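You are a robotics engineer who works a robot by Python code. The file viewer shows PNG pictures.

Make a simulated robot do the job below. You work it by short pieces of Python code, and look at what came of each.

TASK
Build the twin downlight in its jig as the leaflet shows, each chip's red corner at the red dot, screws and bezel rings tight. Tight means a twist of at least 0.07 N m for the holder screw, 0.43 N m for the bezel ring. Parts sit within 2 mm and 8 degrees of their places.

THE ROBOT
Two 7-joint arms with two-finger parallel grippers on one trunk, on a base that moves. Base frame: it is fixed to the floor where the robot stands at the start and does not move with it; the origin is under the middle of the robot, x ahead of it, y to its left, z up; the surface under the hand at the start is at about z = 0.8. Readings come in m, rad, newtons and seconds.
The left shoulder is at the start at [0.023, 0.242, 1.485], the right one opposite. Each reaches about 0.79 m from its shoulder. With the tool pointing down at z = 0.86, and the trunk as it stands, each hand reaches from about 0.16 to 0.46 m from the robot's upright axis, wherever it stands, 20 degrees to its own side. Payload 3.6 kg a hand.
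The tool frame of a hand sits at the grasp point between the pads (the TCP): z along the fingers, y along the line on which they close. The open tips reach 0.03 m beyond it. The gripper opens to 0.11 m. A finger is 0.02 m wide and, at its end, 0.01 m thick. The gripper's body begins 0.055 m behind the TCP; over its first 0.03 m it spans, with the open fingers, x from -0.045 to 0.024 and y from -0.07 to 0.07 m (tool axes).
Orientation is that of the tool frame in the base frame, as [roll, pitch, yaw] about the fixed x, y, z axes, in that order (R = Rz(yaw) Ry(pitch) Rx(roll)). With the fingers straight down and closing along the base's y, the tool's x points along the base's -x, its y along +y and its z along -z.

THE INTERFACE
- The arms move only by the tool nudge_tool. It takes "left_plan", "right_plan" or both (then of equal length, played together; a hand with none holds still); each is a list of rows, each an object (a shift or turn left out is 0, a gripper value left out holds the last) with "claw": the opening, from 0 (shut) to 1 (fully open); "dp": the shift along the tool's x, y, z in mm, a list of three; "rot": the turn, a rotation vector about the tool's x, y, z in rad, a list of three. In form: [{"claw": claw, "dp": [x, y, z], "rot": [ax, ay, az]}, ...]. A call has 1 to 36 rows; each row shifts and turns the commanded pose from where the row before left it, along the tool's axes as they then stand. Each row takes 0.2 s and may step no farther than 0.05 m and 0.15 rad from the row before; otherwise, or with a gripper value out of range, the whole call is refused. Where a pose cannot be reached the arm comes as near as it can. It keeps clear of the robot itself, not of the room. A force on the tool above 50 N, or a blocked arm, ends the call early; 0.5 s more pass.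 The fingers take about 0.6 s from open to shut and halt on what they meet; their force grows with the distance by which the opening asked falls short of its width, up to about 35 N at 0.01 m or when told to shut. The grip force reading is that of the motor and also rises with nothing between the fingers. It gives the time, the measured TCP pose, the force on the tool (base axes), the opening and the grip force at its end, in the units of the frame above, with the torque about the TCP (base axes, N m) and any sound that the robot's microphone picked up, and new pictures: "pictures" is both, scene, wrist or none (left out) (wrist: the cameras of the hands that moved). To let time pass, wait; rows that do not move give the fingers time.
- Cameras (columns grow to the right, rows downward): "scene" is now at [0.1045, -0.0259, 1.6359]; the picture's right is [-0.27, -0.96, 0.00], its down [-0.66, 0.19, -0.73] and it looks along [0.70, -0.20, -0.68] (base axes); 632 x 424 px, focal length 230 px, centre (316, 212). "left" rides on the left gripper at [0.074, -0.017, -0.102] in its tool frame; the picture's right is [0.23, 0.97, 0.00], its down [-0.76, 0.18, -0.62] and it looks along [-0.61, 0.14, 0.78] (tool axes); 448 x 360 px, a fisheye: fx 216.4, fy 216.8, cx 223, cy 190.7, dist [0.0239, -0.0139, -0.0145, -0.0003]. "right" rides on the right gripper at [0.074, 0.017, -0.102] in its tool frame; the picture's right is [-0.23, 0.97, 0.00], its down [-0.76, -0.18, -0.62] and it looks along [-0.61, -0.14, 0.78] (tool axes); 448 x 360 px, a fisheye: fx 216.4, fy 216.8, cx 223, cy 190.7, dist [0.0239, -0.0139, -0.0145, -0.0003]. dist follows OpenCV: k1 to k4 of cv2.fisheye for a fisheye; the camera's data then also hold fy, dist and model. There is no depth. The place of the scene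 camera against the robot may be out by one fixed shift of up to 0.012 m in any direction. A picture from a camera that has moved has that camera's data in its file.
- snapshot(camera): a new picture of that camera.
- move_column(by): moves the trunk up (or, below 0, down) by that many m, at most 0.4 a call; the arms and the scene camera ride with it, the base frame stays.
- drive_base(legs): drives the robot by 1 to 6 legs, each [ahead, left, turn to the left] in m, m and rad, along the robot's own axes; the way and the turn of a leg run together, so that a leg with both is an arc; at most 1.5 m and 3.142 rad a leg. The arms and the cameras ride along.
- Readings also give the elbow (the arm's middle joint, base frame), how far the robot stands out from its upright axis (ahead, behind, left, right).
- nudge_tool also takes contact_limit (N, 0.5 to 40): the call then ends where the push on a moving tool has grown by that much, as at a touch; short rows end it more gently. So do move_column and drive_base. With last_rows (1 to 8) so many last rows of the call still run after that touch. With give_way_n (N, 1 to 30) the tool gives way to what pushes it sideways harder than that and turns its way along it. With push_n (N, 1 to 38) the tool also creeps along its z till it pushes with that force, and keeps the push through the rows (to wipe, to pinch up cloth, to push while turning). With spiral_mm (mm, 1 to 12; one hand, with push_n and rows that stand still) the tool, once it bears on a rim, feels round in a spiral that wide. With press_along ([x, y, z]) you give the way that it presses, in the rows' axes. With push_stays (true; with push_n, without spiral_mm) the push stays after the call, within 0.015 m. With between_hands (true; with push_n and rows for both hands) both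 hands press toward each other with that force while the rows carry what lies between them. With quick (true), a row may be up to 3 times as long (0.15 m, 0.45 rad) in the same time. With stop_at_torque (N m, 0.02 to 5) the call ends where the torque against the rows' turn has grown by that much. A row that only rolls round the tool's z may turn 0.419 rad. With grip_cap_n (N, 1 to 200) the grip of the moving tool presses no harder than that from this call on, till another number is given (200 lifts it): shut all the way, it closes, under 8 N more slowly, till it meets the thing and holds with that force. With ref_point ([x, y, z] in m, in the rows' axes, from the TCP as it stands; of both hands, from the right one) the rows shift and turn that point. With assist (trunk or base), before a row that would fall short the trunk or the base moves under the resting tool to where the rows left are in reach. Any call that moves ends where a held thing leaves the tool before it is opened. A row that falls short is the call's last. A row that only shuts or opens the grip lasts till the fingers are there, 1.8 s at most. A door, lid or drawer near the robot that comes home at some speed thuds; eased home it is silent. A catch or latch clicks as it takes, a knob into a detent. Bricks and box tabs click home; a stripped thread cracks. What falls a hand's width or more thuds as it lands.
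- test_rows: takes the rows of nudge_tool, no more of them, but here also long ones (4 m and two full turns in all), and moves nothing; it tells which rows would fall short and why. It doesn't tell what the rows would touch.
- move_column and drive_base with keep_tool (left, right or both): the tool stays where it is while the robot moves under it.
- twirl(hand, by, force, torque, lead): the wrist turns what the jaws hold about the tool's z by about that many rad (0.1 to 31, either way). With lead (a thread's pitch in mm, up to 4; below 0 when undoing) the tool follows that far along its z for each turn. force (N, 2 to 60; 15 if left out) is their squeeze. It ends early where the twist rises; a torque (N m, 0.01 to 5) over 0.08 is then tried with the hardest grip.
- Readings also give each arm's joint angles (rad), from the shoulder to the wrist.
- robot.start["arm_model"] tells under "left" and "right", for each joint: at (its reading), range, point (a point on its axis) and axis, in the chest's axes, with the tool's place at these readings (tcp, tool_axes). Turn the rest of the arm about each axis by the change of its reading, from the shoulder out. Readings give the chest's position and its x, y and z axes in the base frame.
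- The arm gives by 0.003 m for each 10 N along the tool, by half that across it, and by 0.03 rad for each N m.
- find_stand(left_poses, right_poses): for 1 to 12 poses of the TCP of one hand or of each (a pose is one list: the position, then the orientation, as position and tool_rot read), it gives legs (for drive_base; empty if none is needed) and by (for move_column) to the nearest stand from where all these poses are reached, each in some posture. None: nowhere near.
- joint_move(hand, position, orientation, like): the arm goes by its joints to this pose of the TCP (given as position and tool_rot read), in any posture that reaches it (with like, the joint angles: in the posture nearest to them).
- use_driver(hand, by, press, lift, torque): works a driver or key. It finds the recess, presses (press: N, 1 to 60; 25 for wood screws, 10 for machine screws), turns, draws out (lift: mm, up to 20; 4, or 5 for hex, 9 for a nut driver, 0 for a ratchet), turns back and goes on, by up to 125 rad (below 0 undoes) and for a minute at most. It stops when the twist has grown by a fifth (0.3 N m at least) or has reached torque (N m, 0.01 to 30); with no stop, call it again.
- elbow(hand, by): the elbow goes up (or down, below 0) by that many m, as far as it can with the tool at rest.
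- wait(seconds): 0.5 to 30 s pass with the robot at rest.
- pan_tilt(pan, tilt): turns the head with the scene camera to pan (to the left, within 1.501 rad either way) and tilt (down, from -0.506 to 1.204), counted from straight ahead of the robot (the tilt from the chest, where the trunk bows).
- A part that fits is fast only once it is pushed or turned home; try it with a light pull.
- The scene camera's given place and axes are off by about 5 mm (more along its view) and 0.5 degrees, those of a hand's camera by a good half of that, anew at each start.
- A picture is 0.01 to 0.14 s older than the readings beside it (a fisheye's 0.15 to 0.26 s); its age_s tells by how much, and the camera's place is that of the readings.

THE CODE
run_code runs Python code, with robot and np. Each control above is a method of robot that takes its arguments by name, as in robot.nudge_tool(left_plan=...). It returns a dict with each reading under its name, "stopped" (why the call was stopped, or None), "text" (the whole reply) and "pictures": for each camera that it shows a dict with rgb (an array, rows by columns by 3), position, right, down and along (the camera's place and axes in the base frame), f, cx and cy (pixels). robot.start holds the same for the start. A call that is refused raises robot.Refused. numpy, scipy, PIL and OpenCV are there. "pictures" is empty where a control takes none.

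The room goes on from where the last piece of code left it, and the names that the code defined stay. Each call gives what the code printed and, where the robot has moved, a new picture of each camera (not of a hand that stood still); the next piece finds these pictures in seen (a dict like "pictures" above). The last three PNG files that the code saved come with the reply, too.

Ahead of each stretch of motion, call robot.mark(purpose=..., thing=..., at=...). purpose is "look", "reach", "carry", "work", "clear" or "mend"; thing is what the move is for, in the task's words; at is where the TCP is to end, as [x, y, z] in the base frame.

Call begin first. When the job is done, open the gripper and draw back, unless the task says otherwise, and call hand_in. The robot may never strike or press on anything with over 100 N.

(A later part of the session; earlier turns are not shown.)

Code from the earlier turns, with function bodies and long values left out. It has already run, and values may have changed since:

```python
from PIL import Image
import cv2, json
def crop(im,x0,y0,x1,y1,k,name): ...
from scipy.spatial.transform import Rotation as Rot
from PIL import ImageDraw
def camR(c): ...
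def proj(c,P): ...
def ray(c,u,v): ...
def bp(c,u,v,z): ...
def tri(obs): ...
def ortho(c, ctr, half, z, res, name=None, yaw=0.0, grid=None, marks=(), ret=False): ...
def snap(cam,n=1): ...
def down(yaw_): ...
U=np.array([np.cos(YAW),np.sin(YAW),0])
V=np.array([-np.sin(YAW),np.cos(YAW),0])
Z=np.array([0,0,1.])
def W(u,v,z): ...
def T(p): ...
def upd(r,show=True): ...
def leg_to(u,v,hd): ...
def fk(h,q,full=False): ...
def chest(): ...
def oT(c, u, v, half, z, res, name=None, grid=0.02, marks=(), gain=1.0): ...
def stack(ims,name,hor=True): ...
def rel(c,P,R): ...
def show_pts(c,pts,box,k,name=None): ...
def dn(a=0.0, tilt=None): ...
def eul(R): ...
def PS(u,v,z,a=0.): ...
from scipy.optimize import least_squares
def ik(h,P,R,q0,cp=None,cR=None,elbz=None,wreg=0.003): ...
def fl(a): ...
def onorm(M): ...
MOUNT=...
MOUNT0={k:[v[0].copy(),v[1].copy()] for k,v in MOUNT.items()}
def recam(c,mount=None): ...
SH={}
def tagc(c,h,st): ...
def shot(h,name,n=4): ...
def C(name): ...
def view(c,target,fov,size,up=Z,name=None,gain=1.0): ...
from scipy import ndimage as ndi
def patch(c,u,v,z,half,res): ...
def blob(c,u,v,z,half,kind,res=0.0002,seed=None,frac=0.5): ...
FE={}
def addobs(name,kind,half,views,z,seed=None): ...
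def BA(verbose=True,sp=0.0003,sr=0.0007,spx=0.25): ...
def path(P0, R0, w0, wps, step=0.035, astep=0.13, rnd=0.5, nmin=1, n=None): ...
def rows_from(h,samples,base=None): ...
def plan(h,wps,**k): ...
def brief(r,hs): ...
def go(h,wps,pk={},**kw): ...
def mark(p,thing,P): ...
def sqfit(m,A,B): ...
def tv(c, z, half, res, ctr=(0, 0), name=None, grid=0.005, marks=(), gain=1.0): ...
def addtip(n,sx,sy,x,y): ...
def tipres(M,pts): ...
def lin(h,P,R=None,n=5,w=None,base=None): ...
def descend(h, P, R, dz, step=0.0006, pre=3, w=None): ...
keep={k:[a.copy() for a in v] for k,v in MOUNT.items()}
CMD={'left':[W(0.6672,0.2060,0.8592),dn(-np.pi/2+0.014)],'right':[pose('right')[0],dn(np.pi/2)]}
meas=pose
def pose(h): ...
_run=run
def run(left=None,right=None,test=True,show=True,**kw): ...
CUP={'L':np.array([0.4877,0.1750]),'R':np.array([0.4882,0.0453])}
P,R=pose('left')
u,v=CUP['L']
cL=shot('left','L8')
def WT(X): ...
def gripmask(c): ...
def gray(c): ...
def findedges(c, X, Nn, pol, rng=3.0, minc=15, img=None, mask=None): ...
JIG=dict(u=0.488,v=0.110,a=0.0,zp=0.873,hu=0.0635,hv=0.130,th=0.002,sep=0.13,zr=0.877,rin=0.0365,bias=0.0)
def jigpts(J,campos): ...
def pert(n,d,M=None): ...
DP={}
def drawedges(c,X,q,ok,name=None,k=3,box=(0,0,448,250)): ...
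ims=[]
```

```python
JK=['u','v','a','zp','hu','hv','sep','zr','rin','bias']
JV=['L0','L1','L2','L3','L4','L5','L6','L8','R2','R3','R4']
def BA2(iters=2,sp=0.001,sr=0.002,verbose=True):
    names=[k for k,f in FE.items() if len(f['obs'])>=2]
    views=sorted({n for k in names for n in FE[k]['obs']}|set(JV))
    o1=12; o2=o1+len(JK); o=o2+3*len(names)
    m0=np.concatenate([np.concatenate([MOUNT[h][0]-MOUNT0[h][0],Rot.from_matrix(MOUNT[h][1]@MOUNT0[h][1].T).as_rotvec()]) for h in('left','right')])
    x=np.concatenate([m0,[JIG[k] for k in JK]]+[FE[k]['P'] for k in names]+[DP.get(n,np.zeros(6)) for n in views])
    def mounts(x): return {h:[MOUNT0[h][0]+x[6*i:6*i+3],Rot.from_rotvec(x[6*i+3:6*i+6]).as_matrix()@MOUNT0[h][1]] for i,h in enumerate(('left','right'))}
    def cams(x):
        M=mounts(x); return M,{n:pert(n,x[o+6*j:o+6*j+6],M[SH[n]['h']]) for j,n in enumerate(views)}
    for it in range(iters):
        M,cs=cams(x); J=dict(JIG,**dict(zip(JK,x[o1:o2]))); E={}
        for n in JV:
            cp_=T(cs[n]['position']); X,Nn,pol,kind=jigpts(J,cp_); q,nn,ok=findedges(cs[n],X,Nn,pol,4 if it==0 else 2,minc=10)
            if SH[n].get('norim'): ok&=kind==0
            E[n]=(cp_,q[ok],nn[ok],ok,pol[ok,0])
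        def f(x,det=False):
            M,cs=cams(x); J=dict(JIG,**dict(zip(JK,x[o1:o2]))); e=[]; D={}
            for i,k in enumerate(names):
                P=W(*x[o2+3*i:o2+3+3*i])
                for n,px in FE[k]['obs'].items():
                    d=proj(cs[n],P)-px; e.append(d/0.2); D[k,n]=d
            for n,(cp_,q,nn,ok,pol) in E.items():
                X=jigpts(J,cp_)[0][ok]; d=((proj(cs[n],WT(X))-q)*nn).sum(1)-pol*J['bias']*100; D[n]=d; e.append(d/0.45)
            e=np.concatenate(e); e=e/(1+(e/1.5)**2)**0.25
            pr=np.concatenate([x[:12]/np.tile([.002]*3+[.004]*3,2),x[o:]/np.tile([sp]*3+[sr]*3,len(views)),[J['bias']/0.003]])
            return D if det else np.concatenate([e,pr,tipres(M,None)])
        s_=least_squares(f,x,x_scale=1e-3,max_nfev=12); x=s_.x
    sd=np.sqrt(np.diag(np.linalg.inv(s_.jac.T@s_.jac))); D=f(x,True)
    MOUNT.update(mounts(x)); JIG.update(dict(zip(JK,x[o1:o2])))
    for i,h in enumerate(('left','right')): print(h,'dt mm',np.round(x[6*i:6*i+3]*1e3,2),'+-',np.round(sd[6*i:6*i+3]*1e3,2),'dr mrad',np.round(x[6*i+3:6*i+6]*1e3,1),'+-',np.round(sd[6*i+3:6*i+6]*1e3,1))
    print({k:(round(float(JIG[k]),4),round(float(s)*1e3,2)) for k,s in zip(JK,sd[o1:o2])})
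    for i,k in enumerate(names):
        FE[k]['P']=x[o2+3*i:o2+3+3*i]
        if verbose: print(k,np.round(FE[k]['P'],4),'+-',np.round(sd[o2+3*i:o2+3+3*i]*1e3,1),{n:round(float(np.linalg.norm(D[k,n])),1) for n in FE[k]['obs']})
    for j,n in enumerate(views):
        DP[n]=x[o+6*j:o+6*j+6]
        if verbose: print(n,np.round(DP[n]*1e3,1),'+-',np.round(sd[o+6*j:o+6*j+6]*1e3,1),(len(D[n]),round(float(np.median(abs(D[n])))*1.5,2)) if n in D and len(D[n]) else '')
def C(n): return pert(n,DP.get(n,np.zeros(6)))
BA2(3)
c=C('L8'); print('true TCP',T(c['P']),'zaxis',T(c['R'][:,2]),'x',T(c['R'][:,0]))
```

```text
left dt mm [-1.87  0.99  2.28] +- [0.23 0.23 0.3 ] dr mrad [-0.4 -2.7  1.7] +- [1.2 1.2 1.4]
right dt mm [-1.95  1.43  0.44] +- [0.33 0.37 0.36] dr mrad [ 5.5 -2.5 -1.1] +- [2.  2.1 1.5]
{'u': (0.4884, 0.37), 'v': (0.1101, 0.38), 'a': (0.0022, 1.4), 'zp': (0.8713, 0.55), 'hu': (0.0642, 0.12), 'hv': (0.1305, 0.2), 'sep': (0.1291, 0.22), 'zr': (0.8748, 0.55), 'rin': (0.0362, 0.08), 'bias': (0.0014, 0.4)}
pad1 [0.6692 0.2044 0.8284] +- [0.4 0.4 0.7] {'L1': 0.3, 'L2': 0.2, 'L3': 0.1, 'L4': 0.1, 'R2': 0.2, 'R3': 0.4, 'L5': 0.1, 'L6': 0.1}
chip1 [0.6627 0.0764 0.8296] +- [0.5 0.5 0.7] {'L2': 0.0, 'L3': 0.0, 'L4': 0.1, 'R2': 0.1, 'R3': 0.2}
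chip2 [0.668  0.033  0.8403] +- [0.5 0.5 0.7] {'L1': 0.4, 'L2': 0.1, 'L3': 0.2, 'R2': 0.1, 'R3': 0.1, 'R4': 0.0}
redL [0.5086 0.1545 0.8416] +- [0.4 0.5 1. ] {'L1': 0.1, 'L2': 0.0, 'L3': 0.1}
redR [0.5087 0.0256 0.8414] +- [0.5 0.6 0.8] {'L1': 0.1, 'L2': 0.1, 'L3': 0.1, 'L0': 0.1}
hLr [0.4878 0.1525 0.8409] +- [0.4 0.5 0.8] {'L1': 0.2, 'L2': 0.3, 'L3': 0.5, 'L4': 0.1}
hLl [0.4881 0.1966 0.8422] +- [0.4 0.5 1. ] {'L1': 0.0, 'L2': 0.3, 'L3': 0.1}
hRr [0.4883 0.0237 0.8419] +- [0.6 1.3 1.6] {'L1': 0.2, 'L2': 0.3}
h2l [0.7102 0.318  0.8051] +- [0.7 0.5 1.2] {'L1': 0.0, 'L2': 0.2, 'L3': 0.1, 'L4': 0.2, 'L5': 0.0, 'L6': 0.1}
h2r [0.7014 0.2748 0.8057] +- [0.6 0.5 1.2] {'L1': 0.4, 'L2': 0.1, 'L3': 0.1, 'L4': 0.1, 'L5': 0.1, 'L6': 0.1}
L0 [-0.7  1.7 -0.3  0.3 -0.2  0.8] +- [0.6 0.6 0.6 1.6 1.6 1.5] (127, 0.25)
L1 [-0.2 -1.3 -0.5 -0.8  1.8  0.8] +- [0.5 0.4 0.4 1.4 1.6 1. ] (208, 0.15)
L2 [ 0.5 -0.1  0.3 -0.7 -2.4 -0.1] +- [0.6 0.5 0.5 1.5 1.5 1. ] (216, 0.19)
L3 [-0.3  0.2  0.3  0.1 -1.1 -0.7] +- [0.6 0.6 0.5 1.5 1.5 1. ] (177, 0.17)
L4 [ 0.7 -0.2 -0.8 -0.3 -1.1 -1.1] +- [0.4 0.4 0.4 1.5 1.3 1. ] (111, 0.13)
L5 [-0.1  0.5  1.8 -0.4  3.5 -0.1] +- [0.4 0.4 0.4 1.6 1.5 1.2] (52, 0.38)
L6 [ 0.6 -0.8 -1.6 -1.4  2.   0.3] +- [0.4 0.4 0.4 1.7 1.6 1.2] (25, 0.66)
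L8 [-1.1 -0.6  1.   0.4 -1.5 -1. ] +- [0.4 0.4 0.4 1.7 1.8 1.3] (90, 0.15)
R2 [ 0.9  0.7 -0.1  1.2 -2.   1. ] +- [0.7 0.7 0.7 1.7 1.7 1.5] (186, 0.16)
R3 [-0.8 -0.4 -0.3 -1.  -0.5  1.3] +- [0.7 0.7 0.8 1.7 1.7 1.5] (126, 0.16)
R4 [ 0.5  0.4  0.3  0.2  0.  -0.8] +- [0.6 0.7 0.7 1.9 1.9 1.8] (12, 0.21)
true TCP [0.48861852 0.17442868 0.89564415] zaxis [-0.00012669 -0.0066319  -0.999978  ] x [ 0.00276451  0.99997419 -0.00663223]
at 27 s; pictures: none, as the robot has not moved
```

```python
def loc(n,rim=True,draw=None,sp=0.001,sr=0.002,extra=None,verbose=True):
    d=np.zeros(6)
    for it in range(3):
        c=pert(n,d); cp_=T(c['position']); X,Nn,pol,kind=jigpts(JIG,cp_); q,nn,ok=findedges(c,X,Nn,pol,4 if it==0 else 2,minc=10)
        if not rim: ok&=kind==0
        def f(d,det=False):
            e=((proj(pert(n,d),WT(X[ok]))-q[ok])*nn[ok]).sum(1)-pol[ok,0]*JIG['bias']*100
            if det: return e
            e=e/0.4; e=e/(1+(e/1.5)**2)**0.25
            return np.concatenate([e,d/np.array([sp]*3+[sr]*3)])
        s_=least_squares(f,d,x_scale=1e-3); d=s_.x
    DP[n]=d; c=C(n); sd=np.sqrt(np.diag(np.linalg.inv(s_.jac.T@s_.jac)))
    if verbose: print(n,'true TCP',np.round(T(c['P']),4),'+-',np.round(sd[:3]*1e3,2),'corr',np.round(d*1e3,1),'zaxis',np.round(T(c['R'][:,2]),4),'a %.4f'%np.arctan2(-c['R'][:,0]@V,-c['R'][:,0]@U),'n',ok.sum(),'res %.2f'%(1.5*np.median(abs(f(d,True)))))
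    if draw: drawedges(c,X,q,ok,draw)
    return c
def cupc(s_): 
    k=1 if s_=='L' else -1
    return np.array([JIG['u']-k*JIG['sep']/2*np.sin(JIG['a']),JIG['v']+k*JIG['sep']/2*np.cos(JIG['a'])])
CUP={'L':np.array([0.4881,0.1746]),'R':np.array([0.4884,0.0455])}
def Rz(a): return Rot.from_rotvec([0,0,a]).as_matrix()
P,R=pose('left')
r=go('left',[(P+W(-0.0007,0.0002,-0.0175),Rz(0.005)@R)],pk=dict(step=0.006))
shot('left','L9',8); cL=loc('L9')
print('pad at',T(cL['P']+cL['R']@[0.0002,0.0002,0.03]),CUP['L'])
u,v=CUP['L']
stack([oT(cL,u,v,0.04,0.843,0.0001,grid=0.01,gain=2.5,marks=[(u+a,v+b) for a in(-.014,.014) for b in (-.014,.014)])],'a.png')
```

```text
t 28.4 stopped: None
  left T [0.4878 0.1756 0.8771] a -1.567 zaxis [-0.002 -0.006 -1.   ] F [ 0.5  0.3 -0.4] M [-0.01 -0.    0.  ] w 0.0274 g 9.5 
     q [1.112, 0.553, -1.7, 2.135, 1.506, -1.784, 0.618] elb [0.48 0.46 1.11]
  >> left joints allow a turn about the tool's z of : [3.665, -2.269]
   cmd [0.487  0.1752 0.8775] meas-cmd mm [ 0.8  0.4 -0.4]
L9 true TCP [0.4881 0.1756 0.8781] +- [0.08 0.04 0.09] corr [ 0.3 -0.1  1.   0.3 -1.6  1. ] zaxis [ 0.0001 -0.0057 -1.    ] a -1.5656 n 74 res 0.17
pad at [0.48828667 0.17559082 0.8481182 ] [0.4881 0.1746]
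at 28 s; pictures: scene, left, a.png
```

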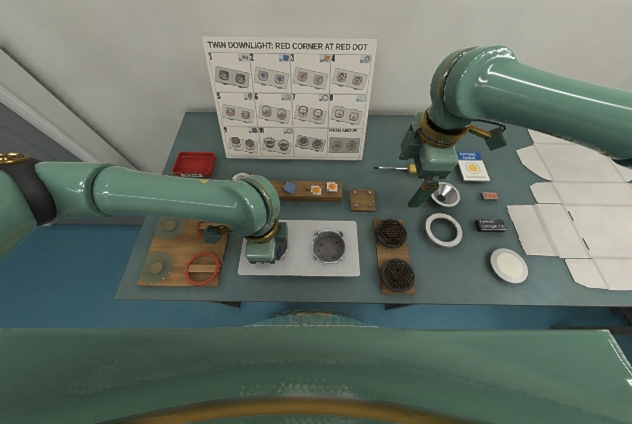

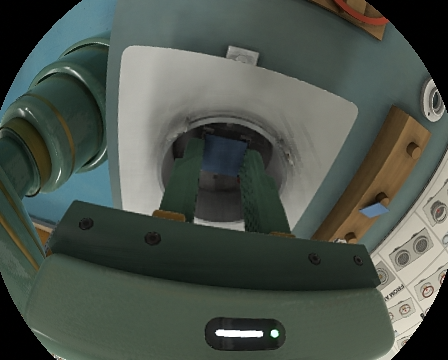

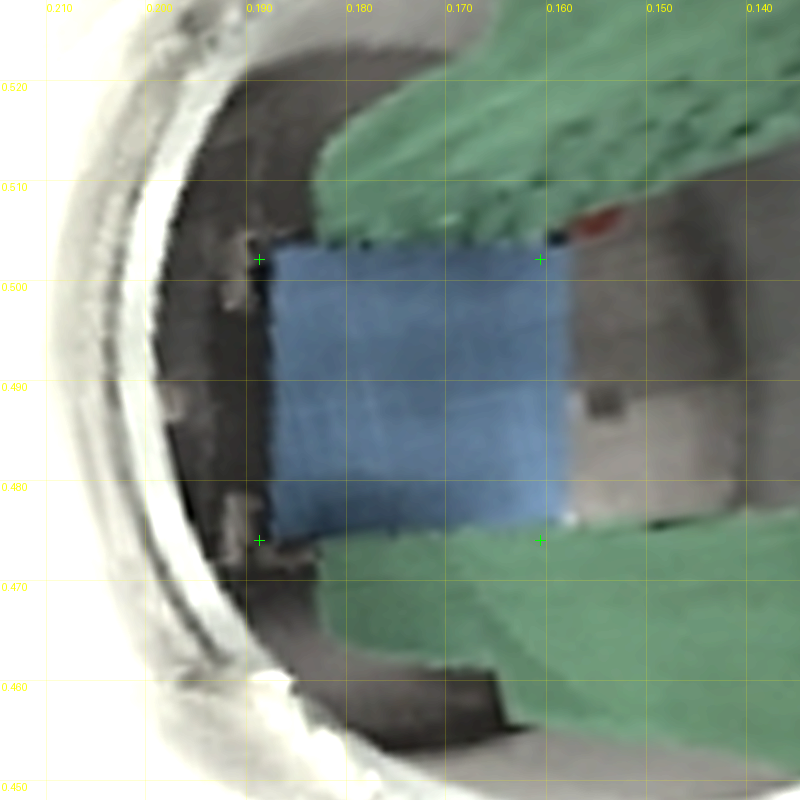

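```python
P,R=pose('left')
r=run(left=descend('left',P+W(-0.0002,-0.0009,-0.002),R,0.007,step=0.0005,pre=2),contact_limit=1.5)
shot('left','L10',8); cL=loc('L10')
print('pad at',T(cL['P']+cL['R']@[0.0002,0.0002,0.03]),CUP['L'])
stack([oT(cL,u,v,0.04,0.843,0.0001,grid=0.01,gain=2.5,marks=[(u+a,v+b) for a in(-.014,.014) for b in (-.014,.014)])],'a.png')
```

```text
t 29.7 stopped: stopped in row 4 (left hand): the force on the tool changed by as much as was asked; the commanded pose now lies on the row's line, as far along as the tool got
  left T [0.4875 0.1743 0.8762] a -1.567 zaxis [-0.001 -0.006 -1.   ] F [0.2 0.5 0.7] M [-0.02 -0.01  0.02] w 0.0274 g 9.8 
     q [1.11, 0.546, -1.702, 2.129, 1.503, -1.782, 0.62] elb [0.48 0.46 1.11]
  >> left joints allow a turn about the tool's z of : [3.665, -2.269]
  >> stopped in row 4 (left hand) : the force on the tool changed by as much as was asked; the commanded pose now lies on the row's line, as far along as the tool got
   cmd [0.4869 0.1746 0.8761] meas-cmd mm [ 0.7 -0.3  0.1]
L10 true TCP [0.487  0.1737 0.876 ] +- [0.08 0.04 0.09] corr [-0.6 -0.6 -0.2 -0.2 -1.4  0. ] zaxis [ 0.0009 -0.0062 -1.    ] a -1.5666 n 73 res 0.15
pad at [0.48717545 0.17376307 0.84596909] [0.4881 0.1746]
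at 30 s; pictures: scene, a.png
```

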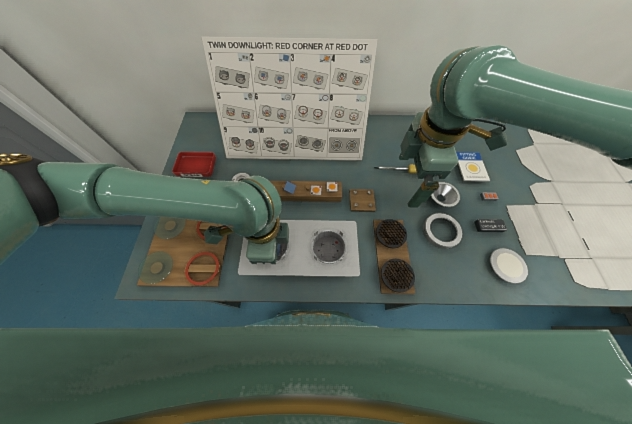

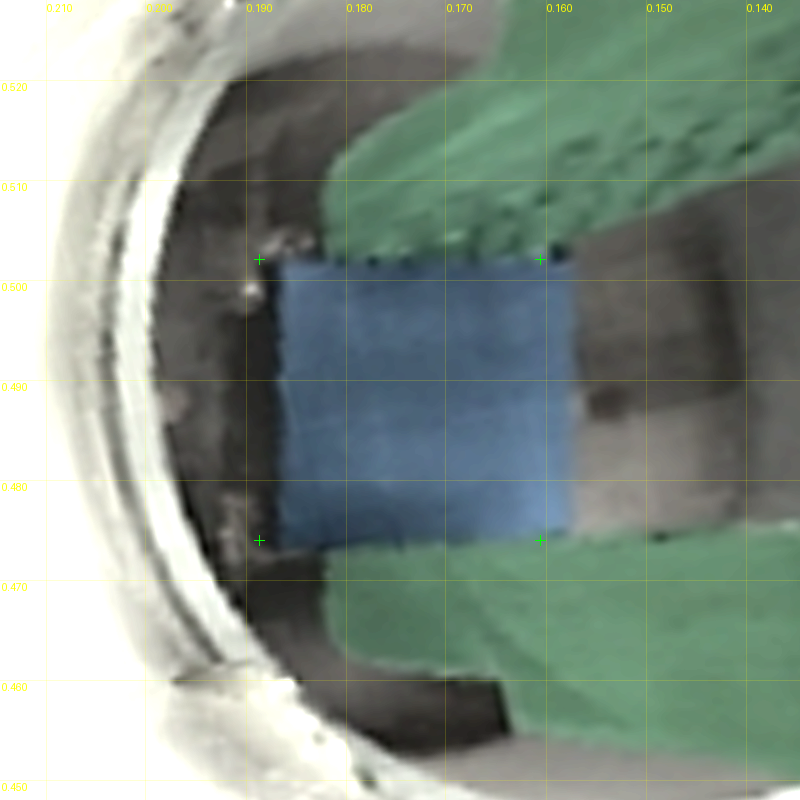

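```python
P,R=pose('left')
r=run(left=rows_from('left',lin('left',P+W(0.0008,0.0007,-0.0003),R,1))+[{},{},{}])
shot('left','L11',8); cL=loc('L11')
print('pad at',T(cL['P']+cL['R']@[0.0002,0.0002,0.03]),CUP['L'])
stack([oT(cL,u,v,0.04,0.843,0.0001,grid=0.01,gain=2.5,marks=[(u+a,v+b) for a in(-.014,.014) for b in (-.014,.014)])],'a.png')
```

```text
t 30.5 stopped: None
  left T [0.4883 0.1749 0.8757] a -1.569 zaxis [-0.001 -0.006 -1.   ] F [-0.5 -0.1  1.1] M [-0.04 -0.   -0.01] w 0.0274 g 9.8 
     q [1.11, 0.55, -1.702, 2.131, 1.501, -1.78, 0.616] elb [0.48 0.46 1.11]
  >> left_mean force : [-0.17, -0.31, 1.1]
  >> right_mean force : [0.14, 0.03, -0.18]
  >> left joints allow a turn about the tool's z of : [3.665, -2.269]
   cmd [0.4877 0.1753 0.8758] meas-cmd mm [ 0.6 -0.4 -0.1]
L11 true TCP [0.4873 0.1745 0.876 ] +- [0.09 0.04 0.09] corr [-1.1 -0.4  0.3 -0.2 -0.8  1.7] zaxis [ 0.0002 -0.0062 -1.    ] a -1.5669 n 73 res 0.16
pad at [0.48745731 0.17447181 0.84596205] [0.4881 0.1746]
at 31 s; pictures: scene, a.png
```

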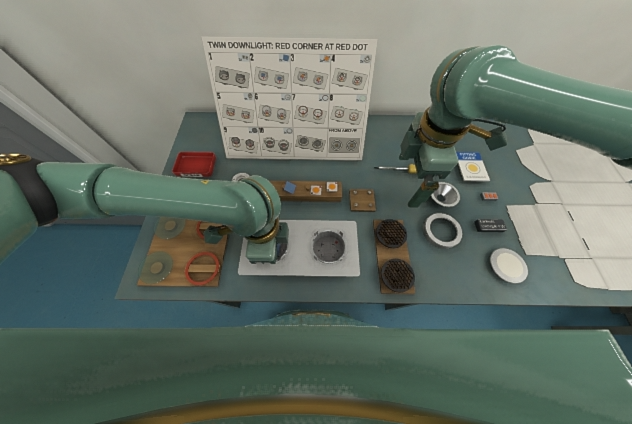

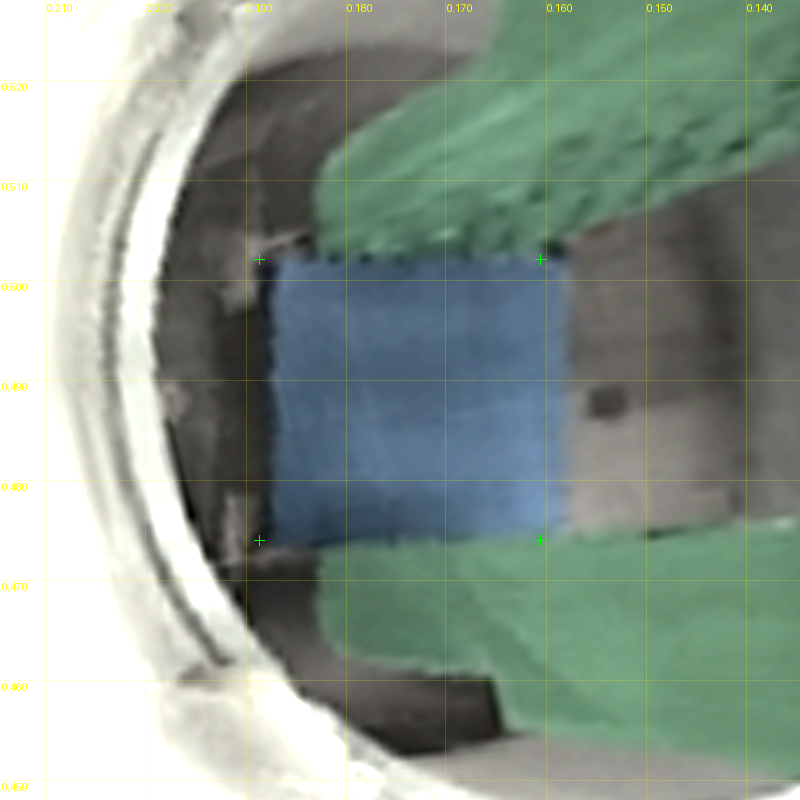

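```python
P,R=pose('left')
r=run(left=rows_from('left',lin('left',P+W(0.0008,0.0001,-0.0003),R,1))+[{},{},{}])
shot('left','L12',8); cL=loc('L12')
print('pad at',T(cL['P']+cL['R']@[0.0002,0.0002,0.03]),CUP['L'])
stack([oT(cL,u,v,0.04,0.845,0.0001,grid=0.01,gain=2.5,marks=[(u+a,v+b) for a in(-.014,.014) for b in (-.014,.014)])],'a.png')
```

```text
t 31.4 stopped: None
  left T [0.4884 0.1754 0.8762] a -1.567 zaxis [-0.002 -0.006 -1.   ] F [-0.2 -0.4  0.4] M [0.03 0.02 0.01] w 0.0274 g 10.2 
     q [1.112, 0.55, -1.7, 2.128, 1.504, -1.78, 0.613] elb [0.48 0.46 1.11]
  >> left_mean force : [0.15, 0.17, 0.07]
  >> right_mean force : [0.09, -0.12, -0.35]
  >> left joints allow a turn about the tool's z of : [3.665, -2.269]
   cmd [0.4885 0.1754 0.8755] meas-cmd mm [-0.   0.   0.7]
L12 true TCP [0.4888 0.1746 0.8765] +- [0.07 0.04 0.09] corr [ 0.4 -0.8  0.3  0.2 -1.9  0.4] zaxis [ 0.0003 -0.0058 -1.    ] a -1.5662 n 78 res 0.18
pad at [0.48905279 0.17466383 0.846531  ] [0.4881 0.1746]
at 31 s; pictures: scene, a.png
```

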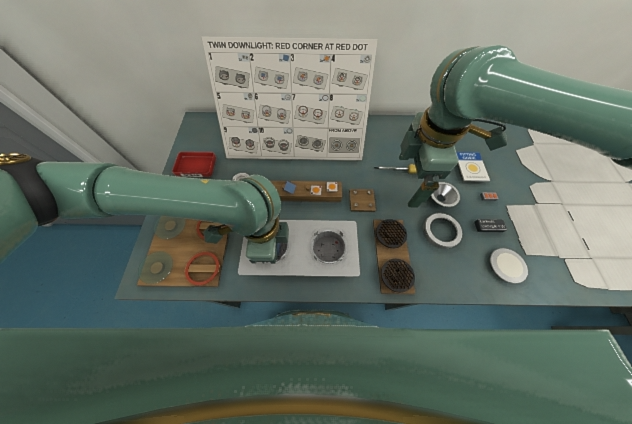

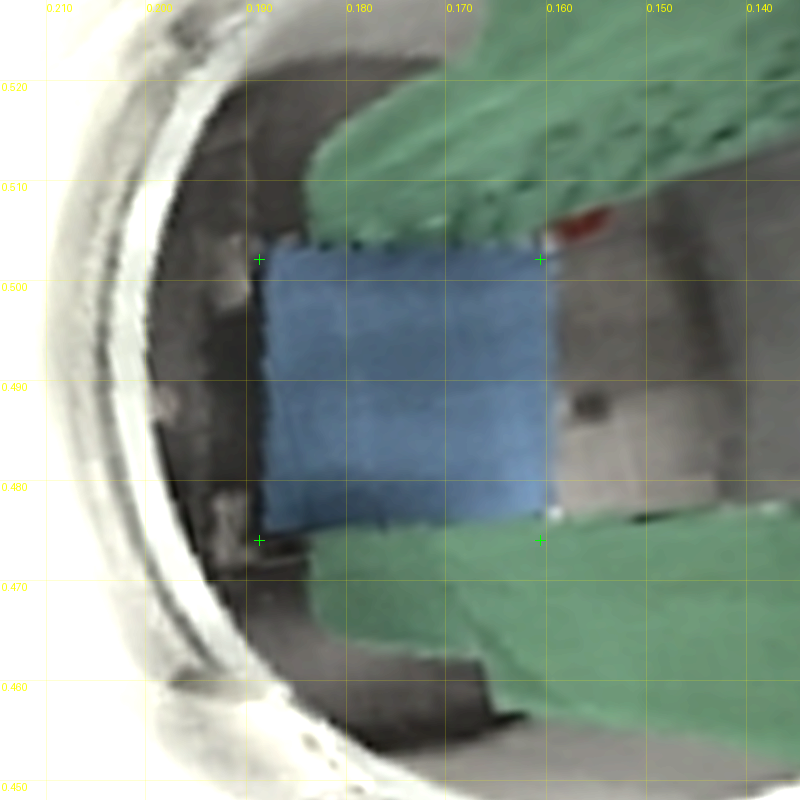

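```python
u,v=CUP['L']
mk=[(u+a,v+b) for a in(-.014,.014) for b in (-.014,.014)]
stack([stack([oT(C(n),u,v,0.026,z,0.00008,grid=0.005,gain=g,marks=mk) for n,z,g in L],None) for L in ((('L1',0.8435,2.0),('L4',0.8435,2.0)),(('L8',0.8435,4.0),('L9',0.8435,3.5)))],'a.png',False)
```

```text
at 31 s; pictures: a.png
```

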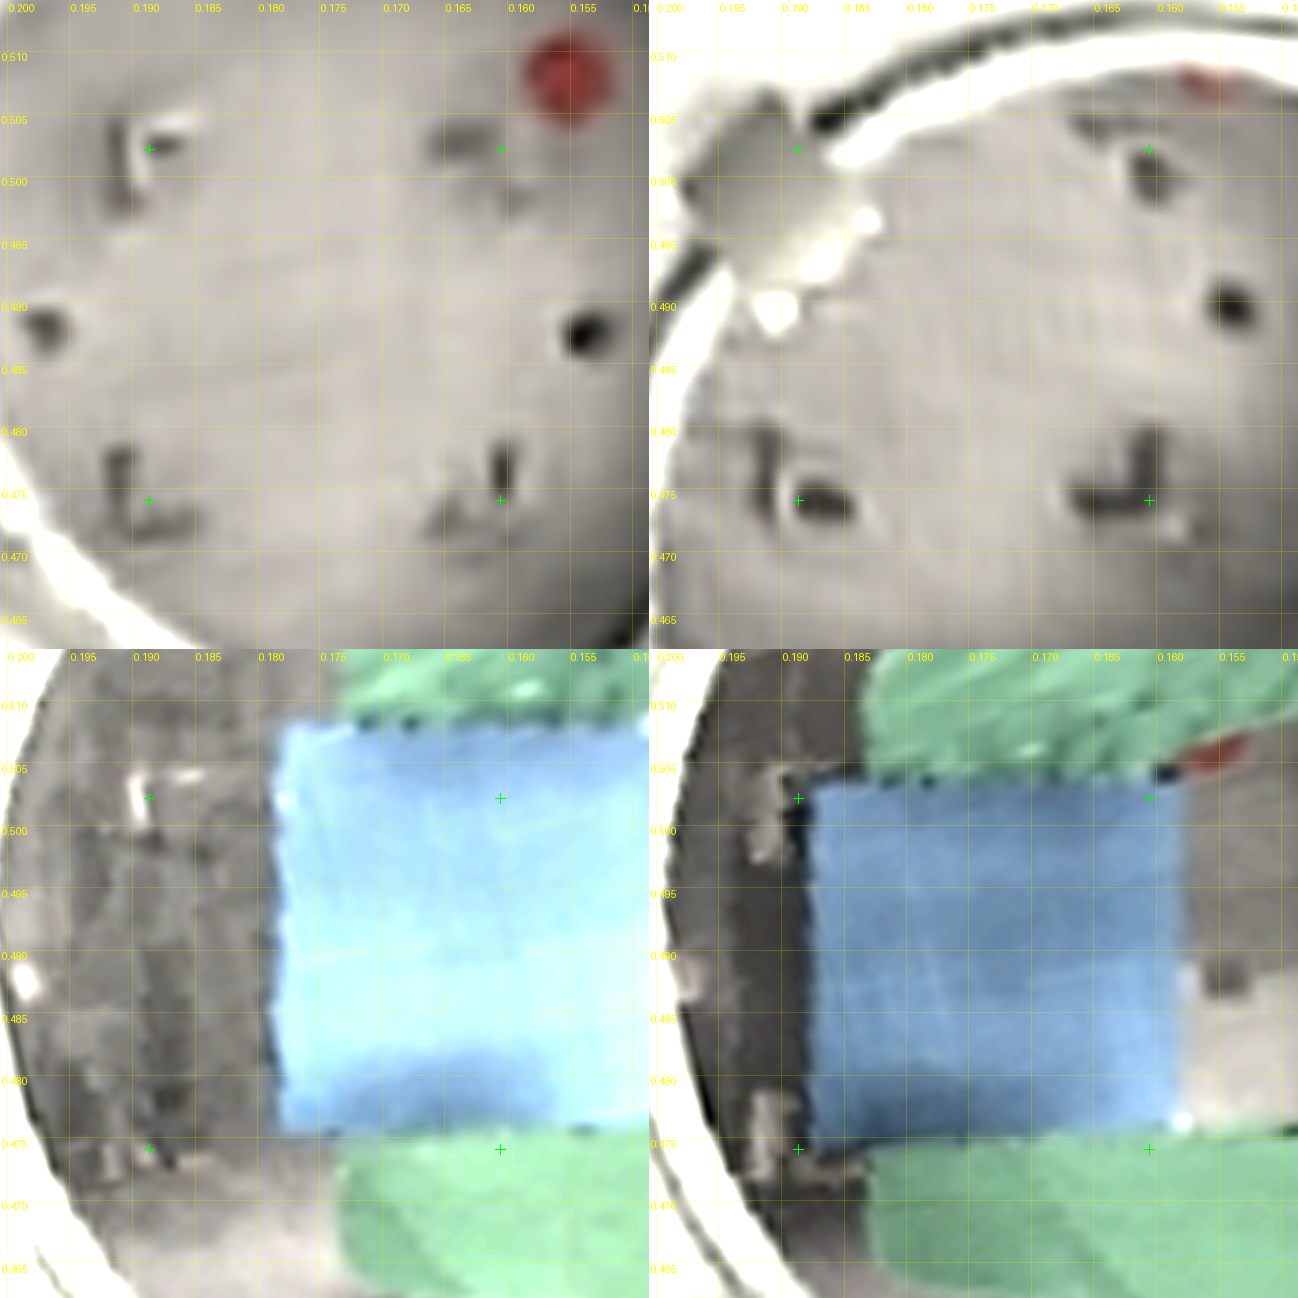

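```python
P,R=pose('left')
r=run(left=rows_from('left',lin('left',P+W(-0.0005,0.0,-0.0008),R,2))+[{},{},{}])
shot('left','L13',8); cL=loc('L13')
print('pad at',T(cL['P']+cL['R']@[0.0002,0.0002,0.03]),CUP['L'])
stack([oT(cL,u,v,0.03,0.8445,0.0001,grid=0.01,gain=2.5,marks=mk)],'a.png')
```

```text
t 32.5 stopped: None
  left T [0.4884 0.1748 0.8761] a -1.569 zaxis [-0.002 -0.006 -1.   ] F [-0.3  0.3  0.6] M [ 0.03 -0.03  0.  ] w 0.0274 g 10.1 
     q [1.11, 0.55, -1.7, 2.129, 1.503, -1.78, 0.614] elb [0.48 0.46 1.11]
  >> left_mean force : [0.02, -0.05, 0.32]
  >> right_mean force : [-0.06, -0.09, -0.28]
  >> left joints allow a turn about the tool's z of : [3.665, -2.269]
   cmd [0.488  0.1754 0.8747] meas-cmd mm [ 0.5 -0.6  1.4]
L13 true TCP [0.4876 0.1745 0.876 ] +- [0.08 0.04 0.09] corr [-0.8 -0.3 -0.1  0.1 -1.7  1.4] zaxis [ 0.0002 -0.0059 -1.    ] a -1.5672 n 75 res 0.16
pad at [0.48785216 0.17456494 0.84598426] [0.4881 0.1746]
at 33 s; pictures: scene, a.png
```

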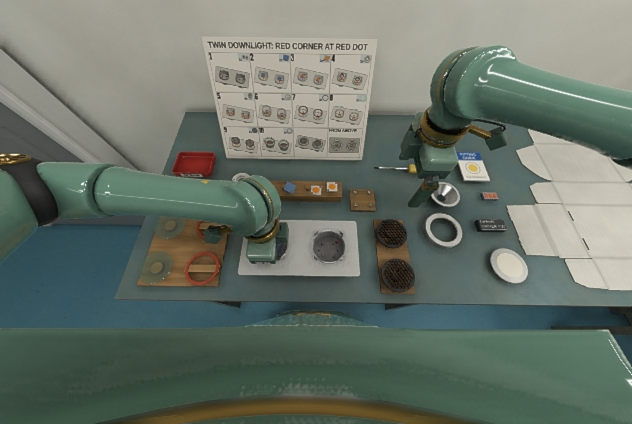

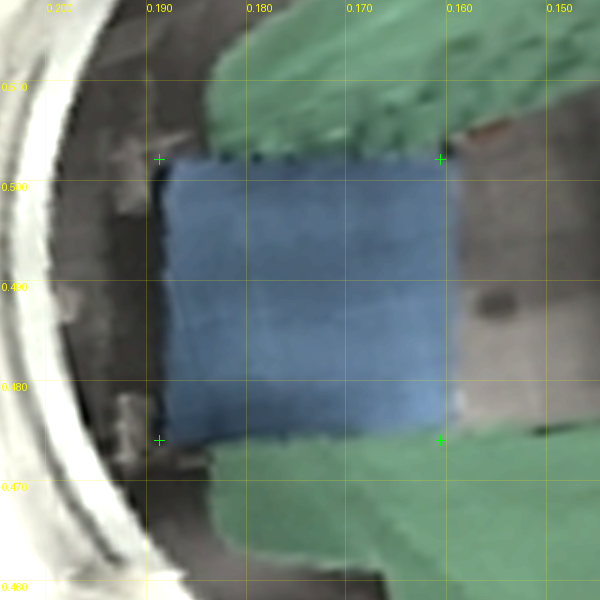

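```python
P,R=pose('left')
mark('clear','thermal pad 1',P+Z*0.06)
r=run(left=[{'claw':0.033/0.11},{}]+plan('left',[(P+Z*0.06,None)],step=0.025))
shot('left','L14',8); cL=loc('L14')
stack([oT(cL,u,v,0.03,0.8425,0.00007,grid=0.01,gain=2.0,marks=mk)],'a.png')
```

```text
t 34.4 stopped: None
  left T [0.4883 0.174  0.9349] a -1.567 zaxis [-0.001 -0.006 -1.   ] F [ 0.2 -1.  -0.4] M [-0.03  0.02 -0.02] w 0.0336 g 0.0 
     q [1.26, 0.553, -1.679, 2.244, 1.695, -1.859, 0.731] elb [0.5  0.47 1.14]
  >> left joints allow a turn about the tool's z of : [3.84, -2.269]
   cmd [0.488  0.1754 0.9347] meas-cmd mm [ 0.4 -1.4  0.2]
L14 true TCP [0.4873 0.1734 0.9322] +- [0.15 0.12 0.13] corr [-1.  -0.6 -2.7  0.2 -1.2  1.8] zaxis [ 0.0007 -0.0058 -1.    ] a -1.5648 n 103 res 0.19
at 34 s; pictures: scene, left, a.png
```

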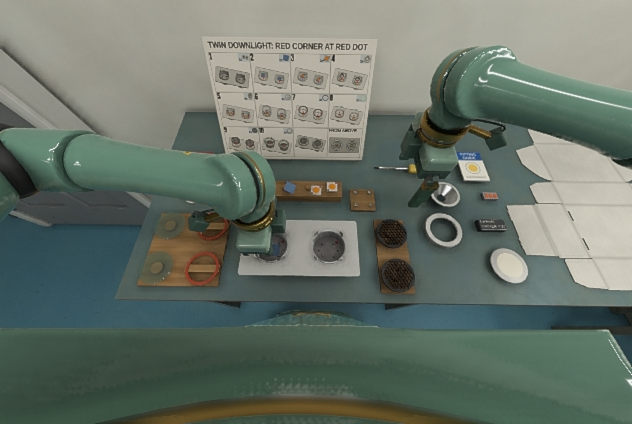

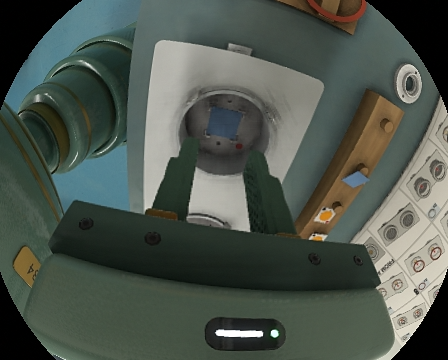

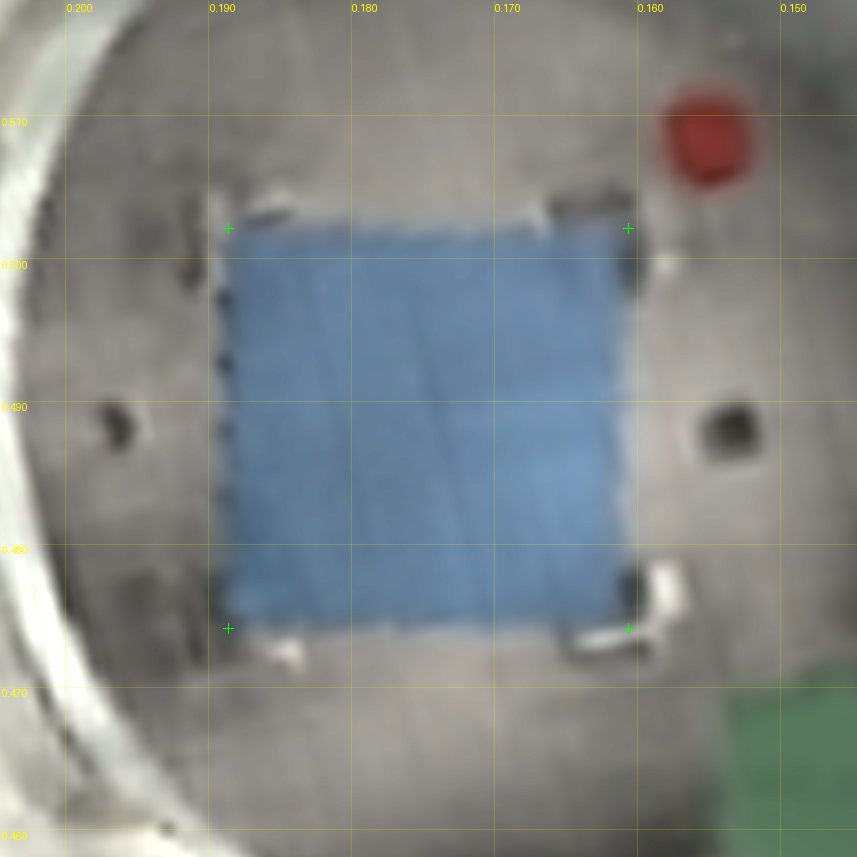

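```python
def sqpts(x,s=0.028,n=9):
    R=Rot.from_rotvec(x[3:6]).as_matrix(); X=[];Nn=[]
    for k in range(4):
        a=k*np.pi/2; e=np.array([np.cos(a),np.sin(a),0]); t=np.array([-np.sin(a),np.cos(a),0])
        X+=[x[:3]+R@(e*s/2+t*s*f) for f in np.linspace(-.36,.36,n)]; Nn+=[R@e]*n
    return np.array(X),np.array(Nn)
def edges3(c,X,Nn,nrm,img,pol=-1,rng=3,minc=4):
    mk=gripmask(c); p=proj(c,WT(X)); Tn=np.cross(Nn,nrm); t=proj(c,WT(X+1e-4*Tn))-p; n0=proj(c,WT(X+1e-4*Nn))-p
    t/=np.linalg.norm(t,axis=1,keepdims=True)+1e-12; n=np.stack([-t[:,1],t[:,0]],1); n*=np.sign((n*n0).sum(1))[:,None]
    s_=np.arange(-rng-1,rng+1.01,0.25); q=(p[:,None]+s_[None,:,None]*n[:,None]).astype(np.float32)
    prof=cv2.remap(img,q[...,0],q[...,1],cv2.INTER_CUBIC); d=pol*ndi.gaussian_filter1d(prof,2.5,axis=1,order=1)*4
    i=d[:,3:-3].argmax(1)+3; k=np.arange(len(i)); ok=(i>3)&(i<len(s_)-4)&(d[k,i]>minc)
    a,b,cc=d[k,i-1],d[k,i],d[k,i+1]; off=s_[i]+0.25*np.clip(0.5*(a-cc)/np.minimum(a-2*b+cc,-1e-6),-1,1); q=p+off[:,None]*n
    qi=np.clip(np.round(q).astype(int),0,[447,359]); ok&=~mk[qi[:,1],qi[:,0]]
    return q,n,ok
def fitsq(x,views,score,s=0.028,iters=4,draw=None,flat=False):
    x=np.array(x,float); cs={n:C(n) for n in views}; im={n:score(cs[n].get('f32',cs[n]['rgb']).astype(np.float32)) for n in views}
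    for it in range(iters):
        X,Nn=sqpts(x,s); nr=Rot.from_rotvec(x[3:6]).as_matrix()[:,2]
        E={n:edges3(cs[n],X,Nn,nr,im[n],rng=4 if it<2 else 2) for n in views}
        def f(x):
            X,_=sqpts(x,s); e=np.concatenate([((proj(cs[n],WT(X))-q)*nn).sum(1)[ok] for n,(q,nn,ok) in E.items()])
            return np.concatenate([e,x[3:5]*1e3]) if flat else e
        s_=least_squares(f,x,loss='soft_l1',f_scale=0.3,x_scale=[1e-3]*3+[.05]*3); x=s_.x
    print('pose',np.round(x,4),'res',np.median(abs(s_.fun))*1.5)
    if draw:
        ims=[]
        for n in views:
            p=proj(cs[n],W(*x[:3])).astype(int); b=(max(p[0]-30,0),max(p[1]-30,0),min(p[0]+30,448),p[1]+30); ims.append(drawedges(cs[n],sqpts(x,s)[0],E[n][0],E[n][2],k=5,box=b))
        stack(ims,draw)
    return x
x0=np.concatenate([[0.6675,0.151,0.834],(Rot.from_rotvec([0,0,-0.25])*Rot.from_rotvec([0.5,0,0])).as_rotvec()])
pad2=fitsq(x0,['L4','L5','L3','L14','R3'],lambda o:o[...,2]-o[...,0],draw='a.png')
Rp=Rot.from_rotvec(pad2[3:]).as_matrix(); print(Rp.round(3),'tilt',np.degrees(np.arccos(Rp[2,2])))
print([np.round(pad2[:3]+Rp@[a,b,0],4) for a in(-.014,.014) for b in (-.014,.014)])
```

```text
pose [ 0.6666  0.1482  0.835   0.4196 -0.0628 -0.2383] res 0.22186866469692515
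[[ 0.97   0.216 -0.109]
 [-0.242  0.886 -0.396]
 [ 0.011  0.411  0.912]] tilt 24.248997081908453
[array([0.65  , 0.1391, 0.8291]), array([0.656 , 0.1639, 0.8406]), array([0.6771, 0.1324, 0.8294]), array([0.6832, 0.1572, 0.8409])]
at 34 s; pictures: a.png
```

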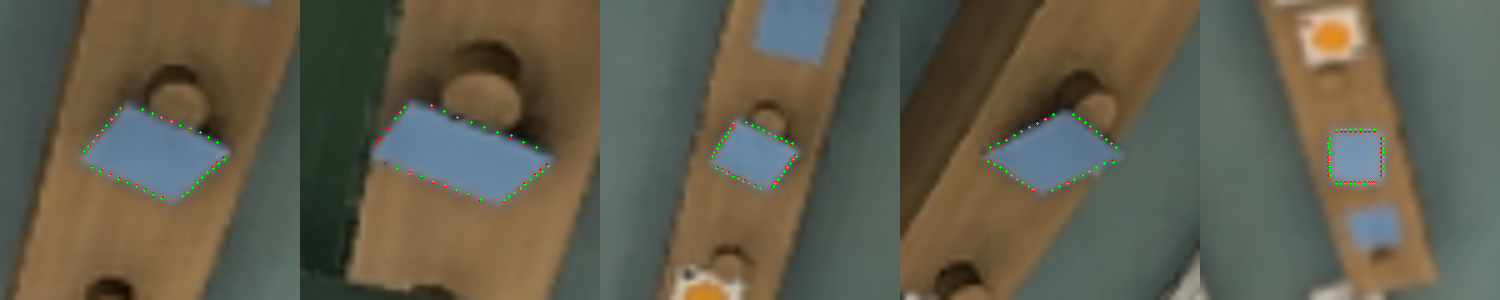

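```python
def frameT(x,y,z): return onorm(np.stack([WT(x),WT(y),WT(z)],1))
Rg=frameT(Rp[:,1],Rp[:,0],-Rp[:,2]); nrm=WT(Rp[:,2]); pc=W(*pad2[:3])
mark('reach','thermal pad 2',pc+nrm*0.0292)
r=go('left',[(W(0.60,0.14,0.945),None,0.036),(pc+nrm*0.085,Rg,0.037),(pc+nrm*0.042,Rg,0.037)],pk=dict(step=0.03))
cL=shot('left','L15',6)
x=fitsq(pad2,['L15'],lambda o:o[...,2]-o[...,0])
def intool(c,x): 
    Rq=Rot.from_rotvec(x[3:]).as_matrix(); return np.round(c['R'].T@(W(*x[:3])-c['P'])*1e3,2),np.round(c['R'].T@WT(Rq.T).T,3)
print(intool(cL,x)); print(intool(cL,pad2))
tv(cL,0.042,(0.03,0.04),0.0001,gain=1.3,name='a.png')
```

```text
t 37.1 stopped: None
  left T [0.6642 0.1336 0.8715] a -1.810 zaxis [ 0.112  0.391 -0.913] F [-0.3 -0.1  0.6] M [ 0.02 -0.    0.03] w 0.0374 g 0.0 
     q [1.274, 0.045, -1.738, 1.237, 1.689, -2.005, 0.14] elb [0.53 0.31 1.14]
  >> left joints allow a turn about the tool's z of : [3.142, -2.967]
   cmd [0.662  0.1315 0.8733] meas-cmd mm [ 2.2  2.1 -1.8]
pose [ 0.667   0.1499  0.8372  0.4427 -0.0371 -0.2367] res 0.10248945407422444
(array([ 1.09, -1.74, 38.06]), array([[-0.005,  1.   , -0.024],
       [ 0.999,  0.006,  0.032],
       [ 0.032, -0.024, -0.999]]))
(array([-1.45, -1.77, 39.32]), array([[-0.   ,  1.   , -0.004],
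       [ 1.   ,  0.   ,  0.004],
       [ 0.004, -0.004, -1.   ]]))
at 37 s; pictures: scene, left, a.png
```

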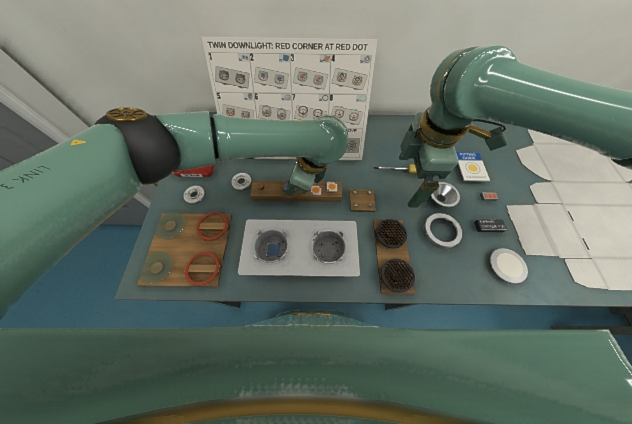

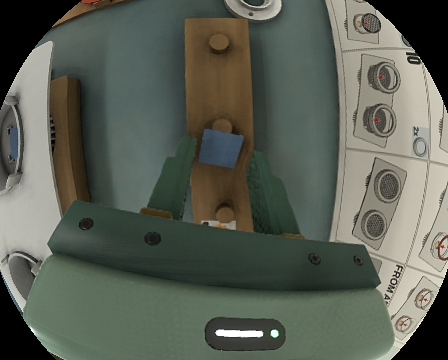

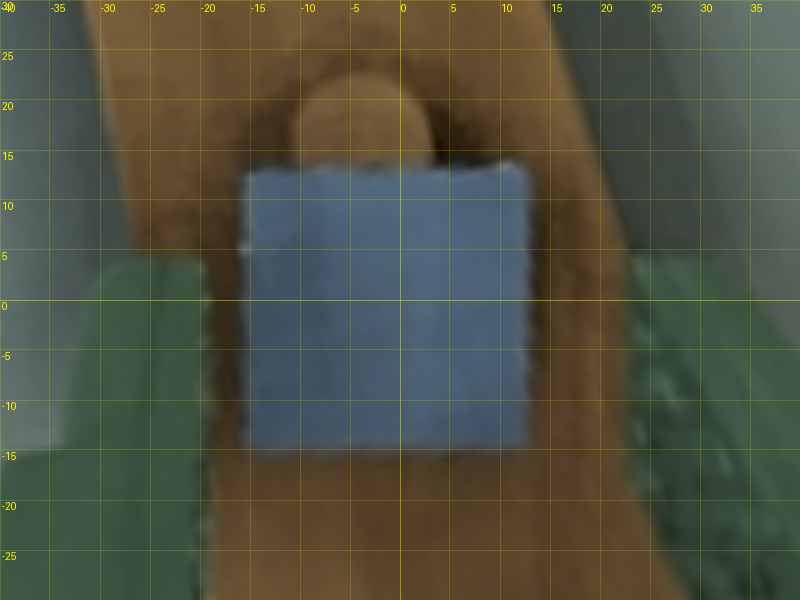

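```python
blue=lambda o:o[...,2]-o[...,0]
def fitsq_tool(n,x,score,s=0.028,free=(0,1,2,5),verbose=True):
    # square in the tool frame: x=[x,y,z,rx,ry,rz]
    c=C(n); im=score(c.get('f32',c['rgb']).astype(np.float32)); x=np.array(x,float); free=list(free)
    def tb(x):
        X,Nn=sqpts(x,s); Xw=c['P']+X@c['R'].T; Nw=Nn@c['R'].T; nr=c['R']@Rot.from_rotvec(x[3:]).as_matrix()[:,2]
        M=np.stack([U,V,Z],1); return Xw@M,Nw@M,nr@M
    for it in range(4):
        X,Nn,nr=tb(x); q,nn,ok=edges3(c,X,Nn,nr,im,rng=4 if it<2 else 2)
        if it==0: pass
        def f(y):
            x2=x.copy(); x2[free]=y; return ((proj(c,WT(tb(x2)[0]))-q)*nn).sum(1)[ok]
        s_=least_squares(f,x[free],loss='soft_l1',f_scale=0.3,x_scale=1e-3); x[free]=s_.x
    if verbose: print(n,'in tool mm',np.round(x[:3]*1e3,2),'rot',np.round(x[3:],3),'n',ok.sum(),'res %.2f'%(1.5*np.median(abs(s_.fun))))
    return x
fitsq_tool('L6',[-.0008,.0016,.0305,0,0,0],blue)
fitsq_tool('L5',[0,-.002,.0595,0,0,0],blue); c=C('L5'); print(c['R'].T@(W(*FE['pad1']['P'])-c['P'])*1e3)
c=C('L6'); print(c['R'].T@(W(*FE['pad1']['P'])-c['P'])*1e3)
fitsq_tool('L15',[0,-.0017,.04,0,0,0],blue)
c=loc('L15'); print(intool(c,pad2)[0])
```

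```text
L6 in tool mm [-1.33  1.89 30.57] rot [ 0.     0.    -0.001] n 27 res 0.14
L5 in tool mm [-0.71 -1.88 58.74] rot [ 0.     0.    -0.014] n 36 res 0.09
[-1.15369478 -1.9041852  59.59121064]
[-1.38372828  1.83099103 30.66179922]
L15 in tool mm [ 0.56 -1.68 39.14] rot [ 0.     0.    -0.001] n 36 res 0.12
L15 true TCP [0.6658 0.1319 0.8732] +- [0.51 0.42 0.6 ] corr [ 1.6 -1.7  1.7  0.7  2.   1.3] zaxis [ 0.11    0.3921 -0.9133] a -1.8093 n 29 res 0.32
[-0.95 -3.7  41.38]
at 37 s; pictures: none, as the robot has not moved
```

```python
P,R=pose('left')
r=run(left=rows_from('left',lin('left',P+R@np.array([0.0005,-0.0007,0.009]),R,3))+rows_from('left',lin('left',P+R@np.array([0,0,0.003]),R,3))+[{},{},{}],contact_limit=2.5)
shot('left','L16',6); cL=C('L16')
x=fitsq_tool('L16',[0,0,.0295,0,0,0],blue)
tv(cL,0.0295,(0.03,0.04),0.0001,gain=1.3,name='a.png')
```

```text
t 39.0 stopped: None
  left T [0.663  0.1374 0.8623] a -1.810 zaxis [ 0.112  0.391 -0.913] F [ 0.8 -0.2  0.6] M [-0.05 -0.06 -0.02] w 0.0374 g 0.1 
     q [1.258, 0.052, -1.742, 1.229, 1.662, -1.983, 0.12] elb [0.53 0.31 1.13]
  >> left_mean force : [0.08, 0.39, -0.14]
  >> right_mean force : [0.02, -0.23, -0.11]
  >> left joints allow a turn about the tool's z of : [3.142, -2.967]
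   cmd [0.6627 0.1369 0.8625] meas-cmd mm [ 0.3  0.5 -0.2]
L16 in tool mm [ 0.14 -0.49 29.58] rot [ 0.     0.    -0.002] n 36 res 0.12
at 39 s; pictures: scene, left, a.png
```

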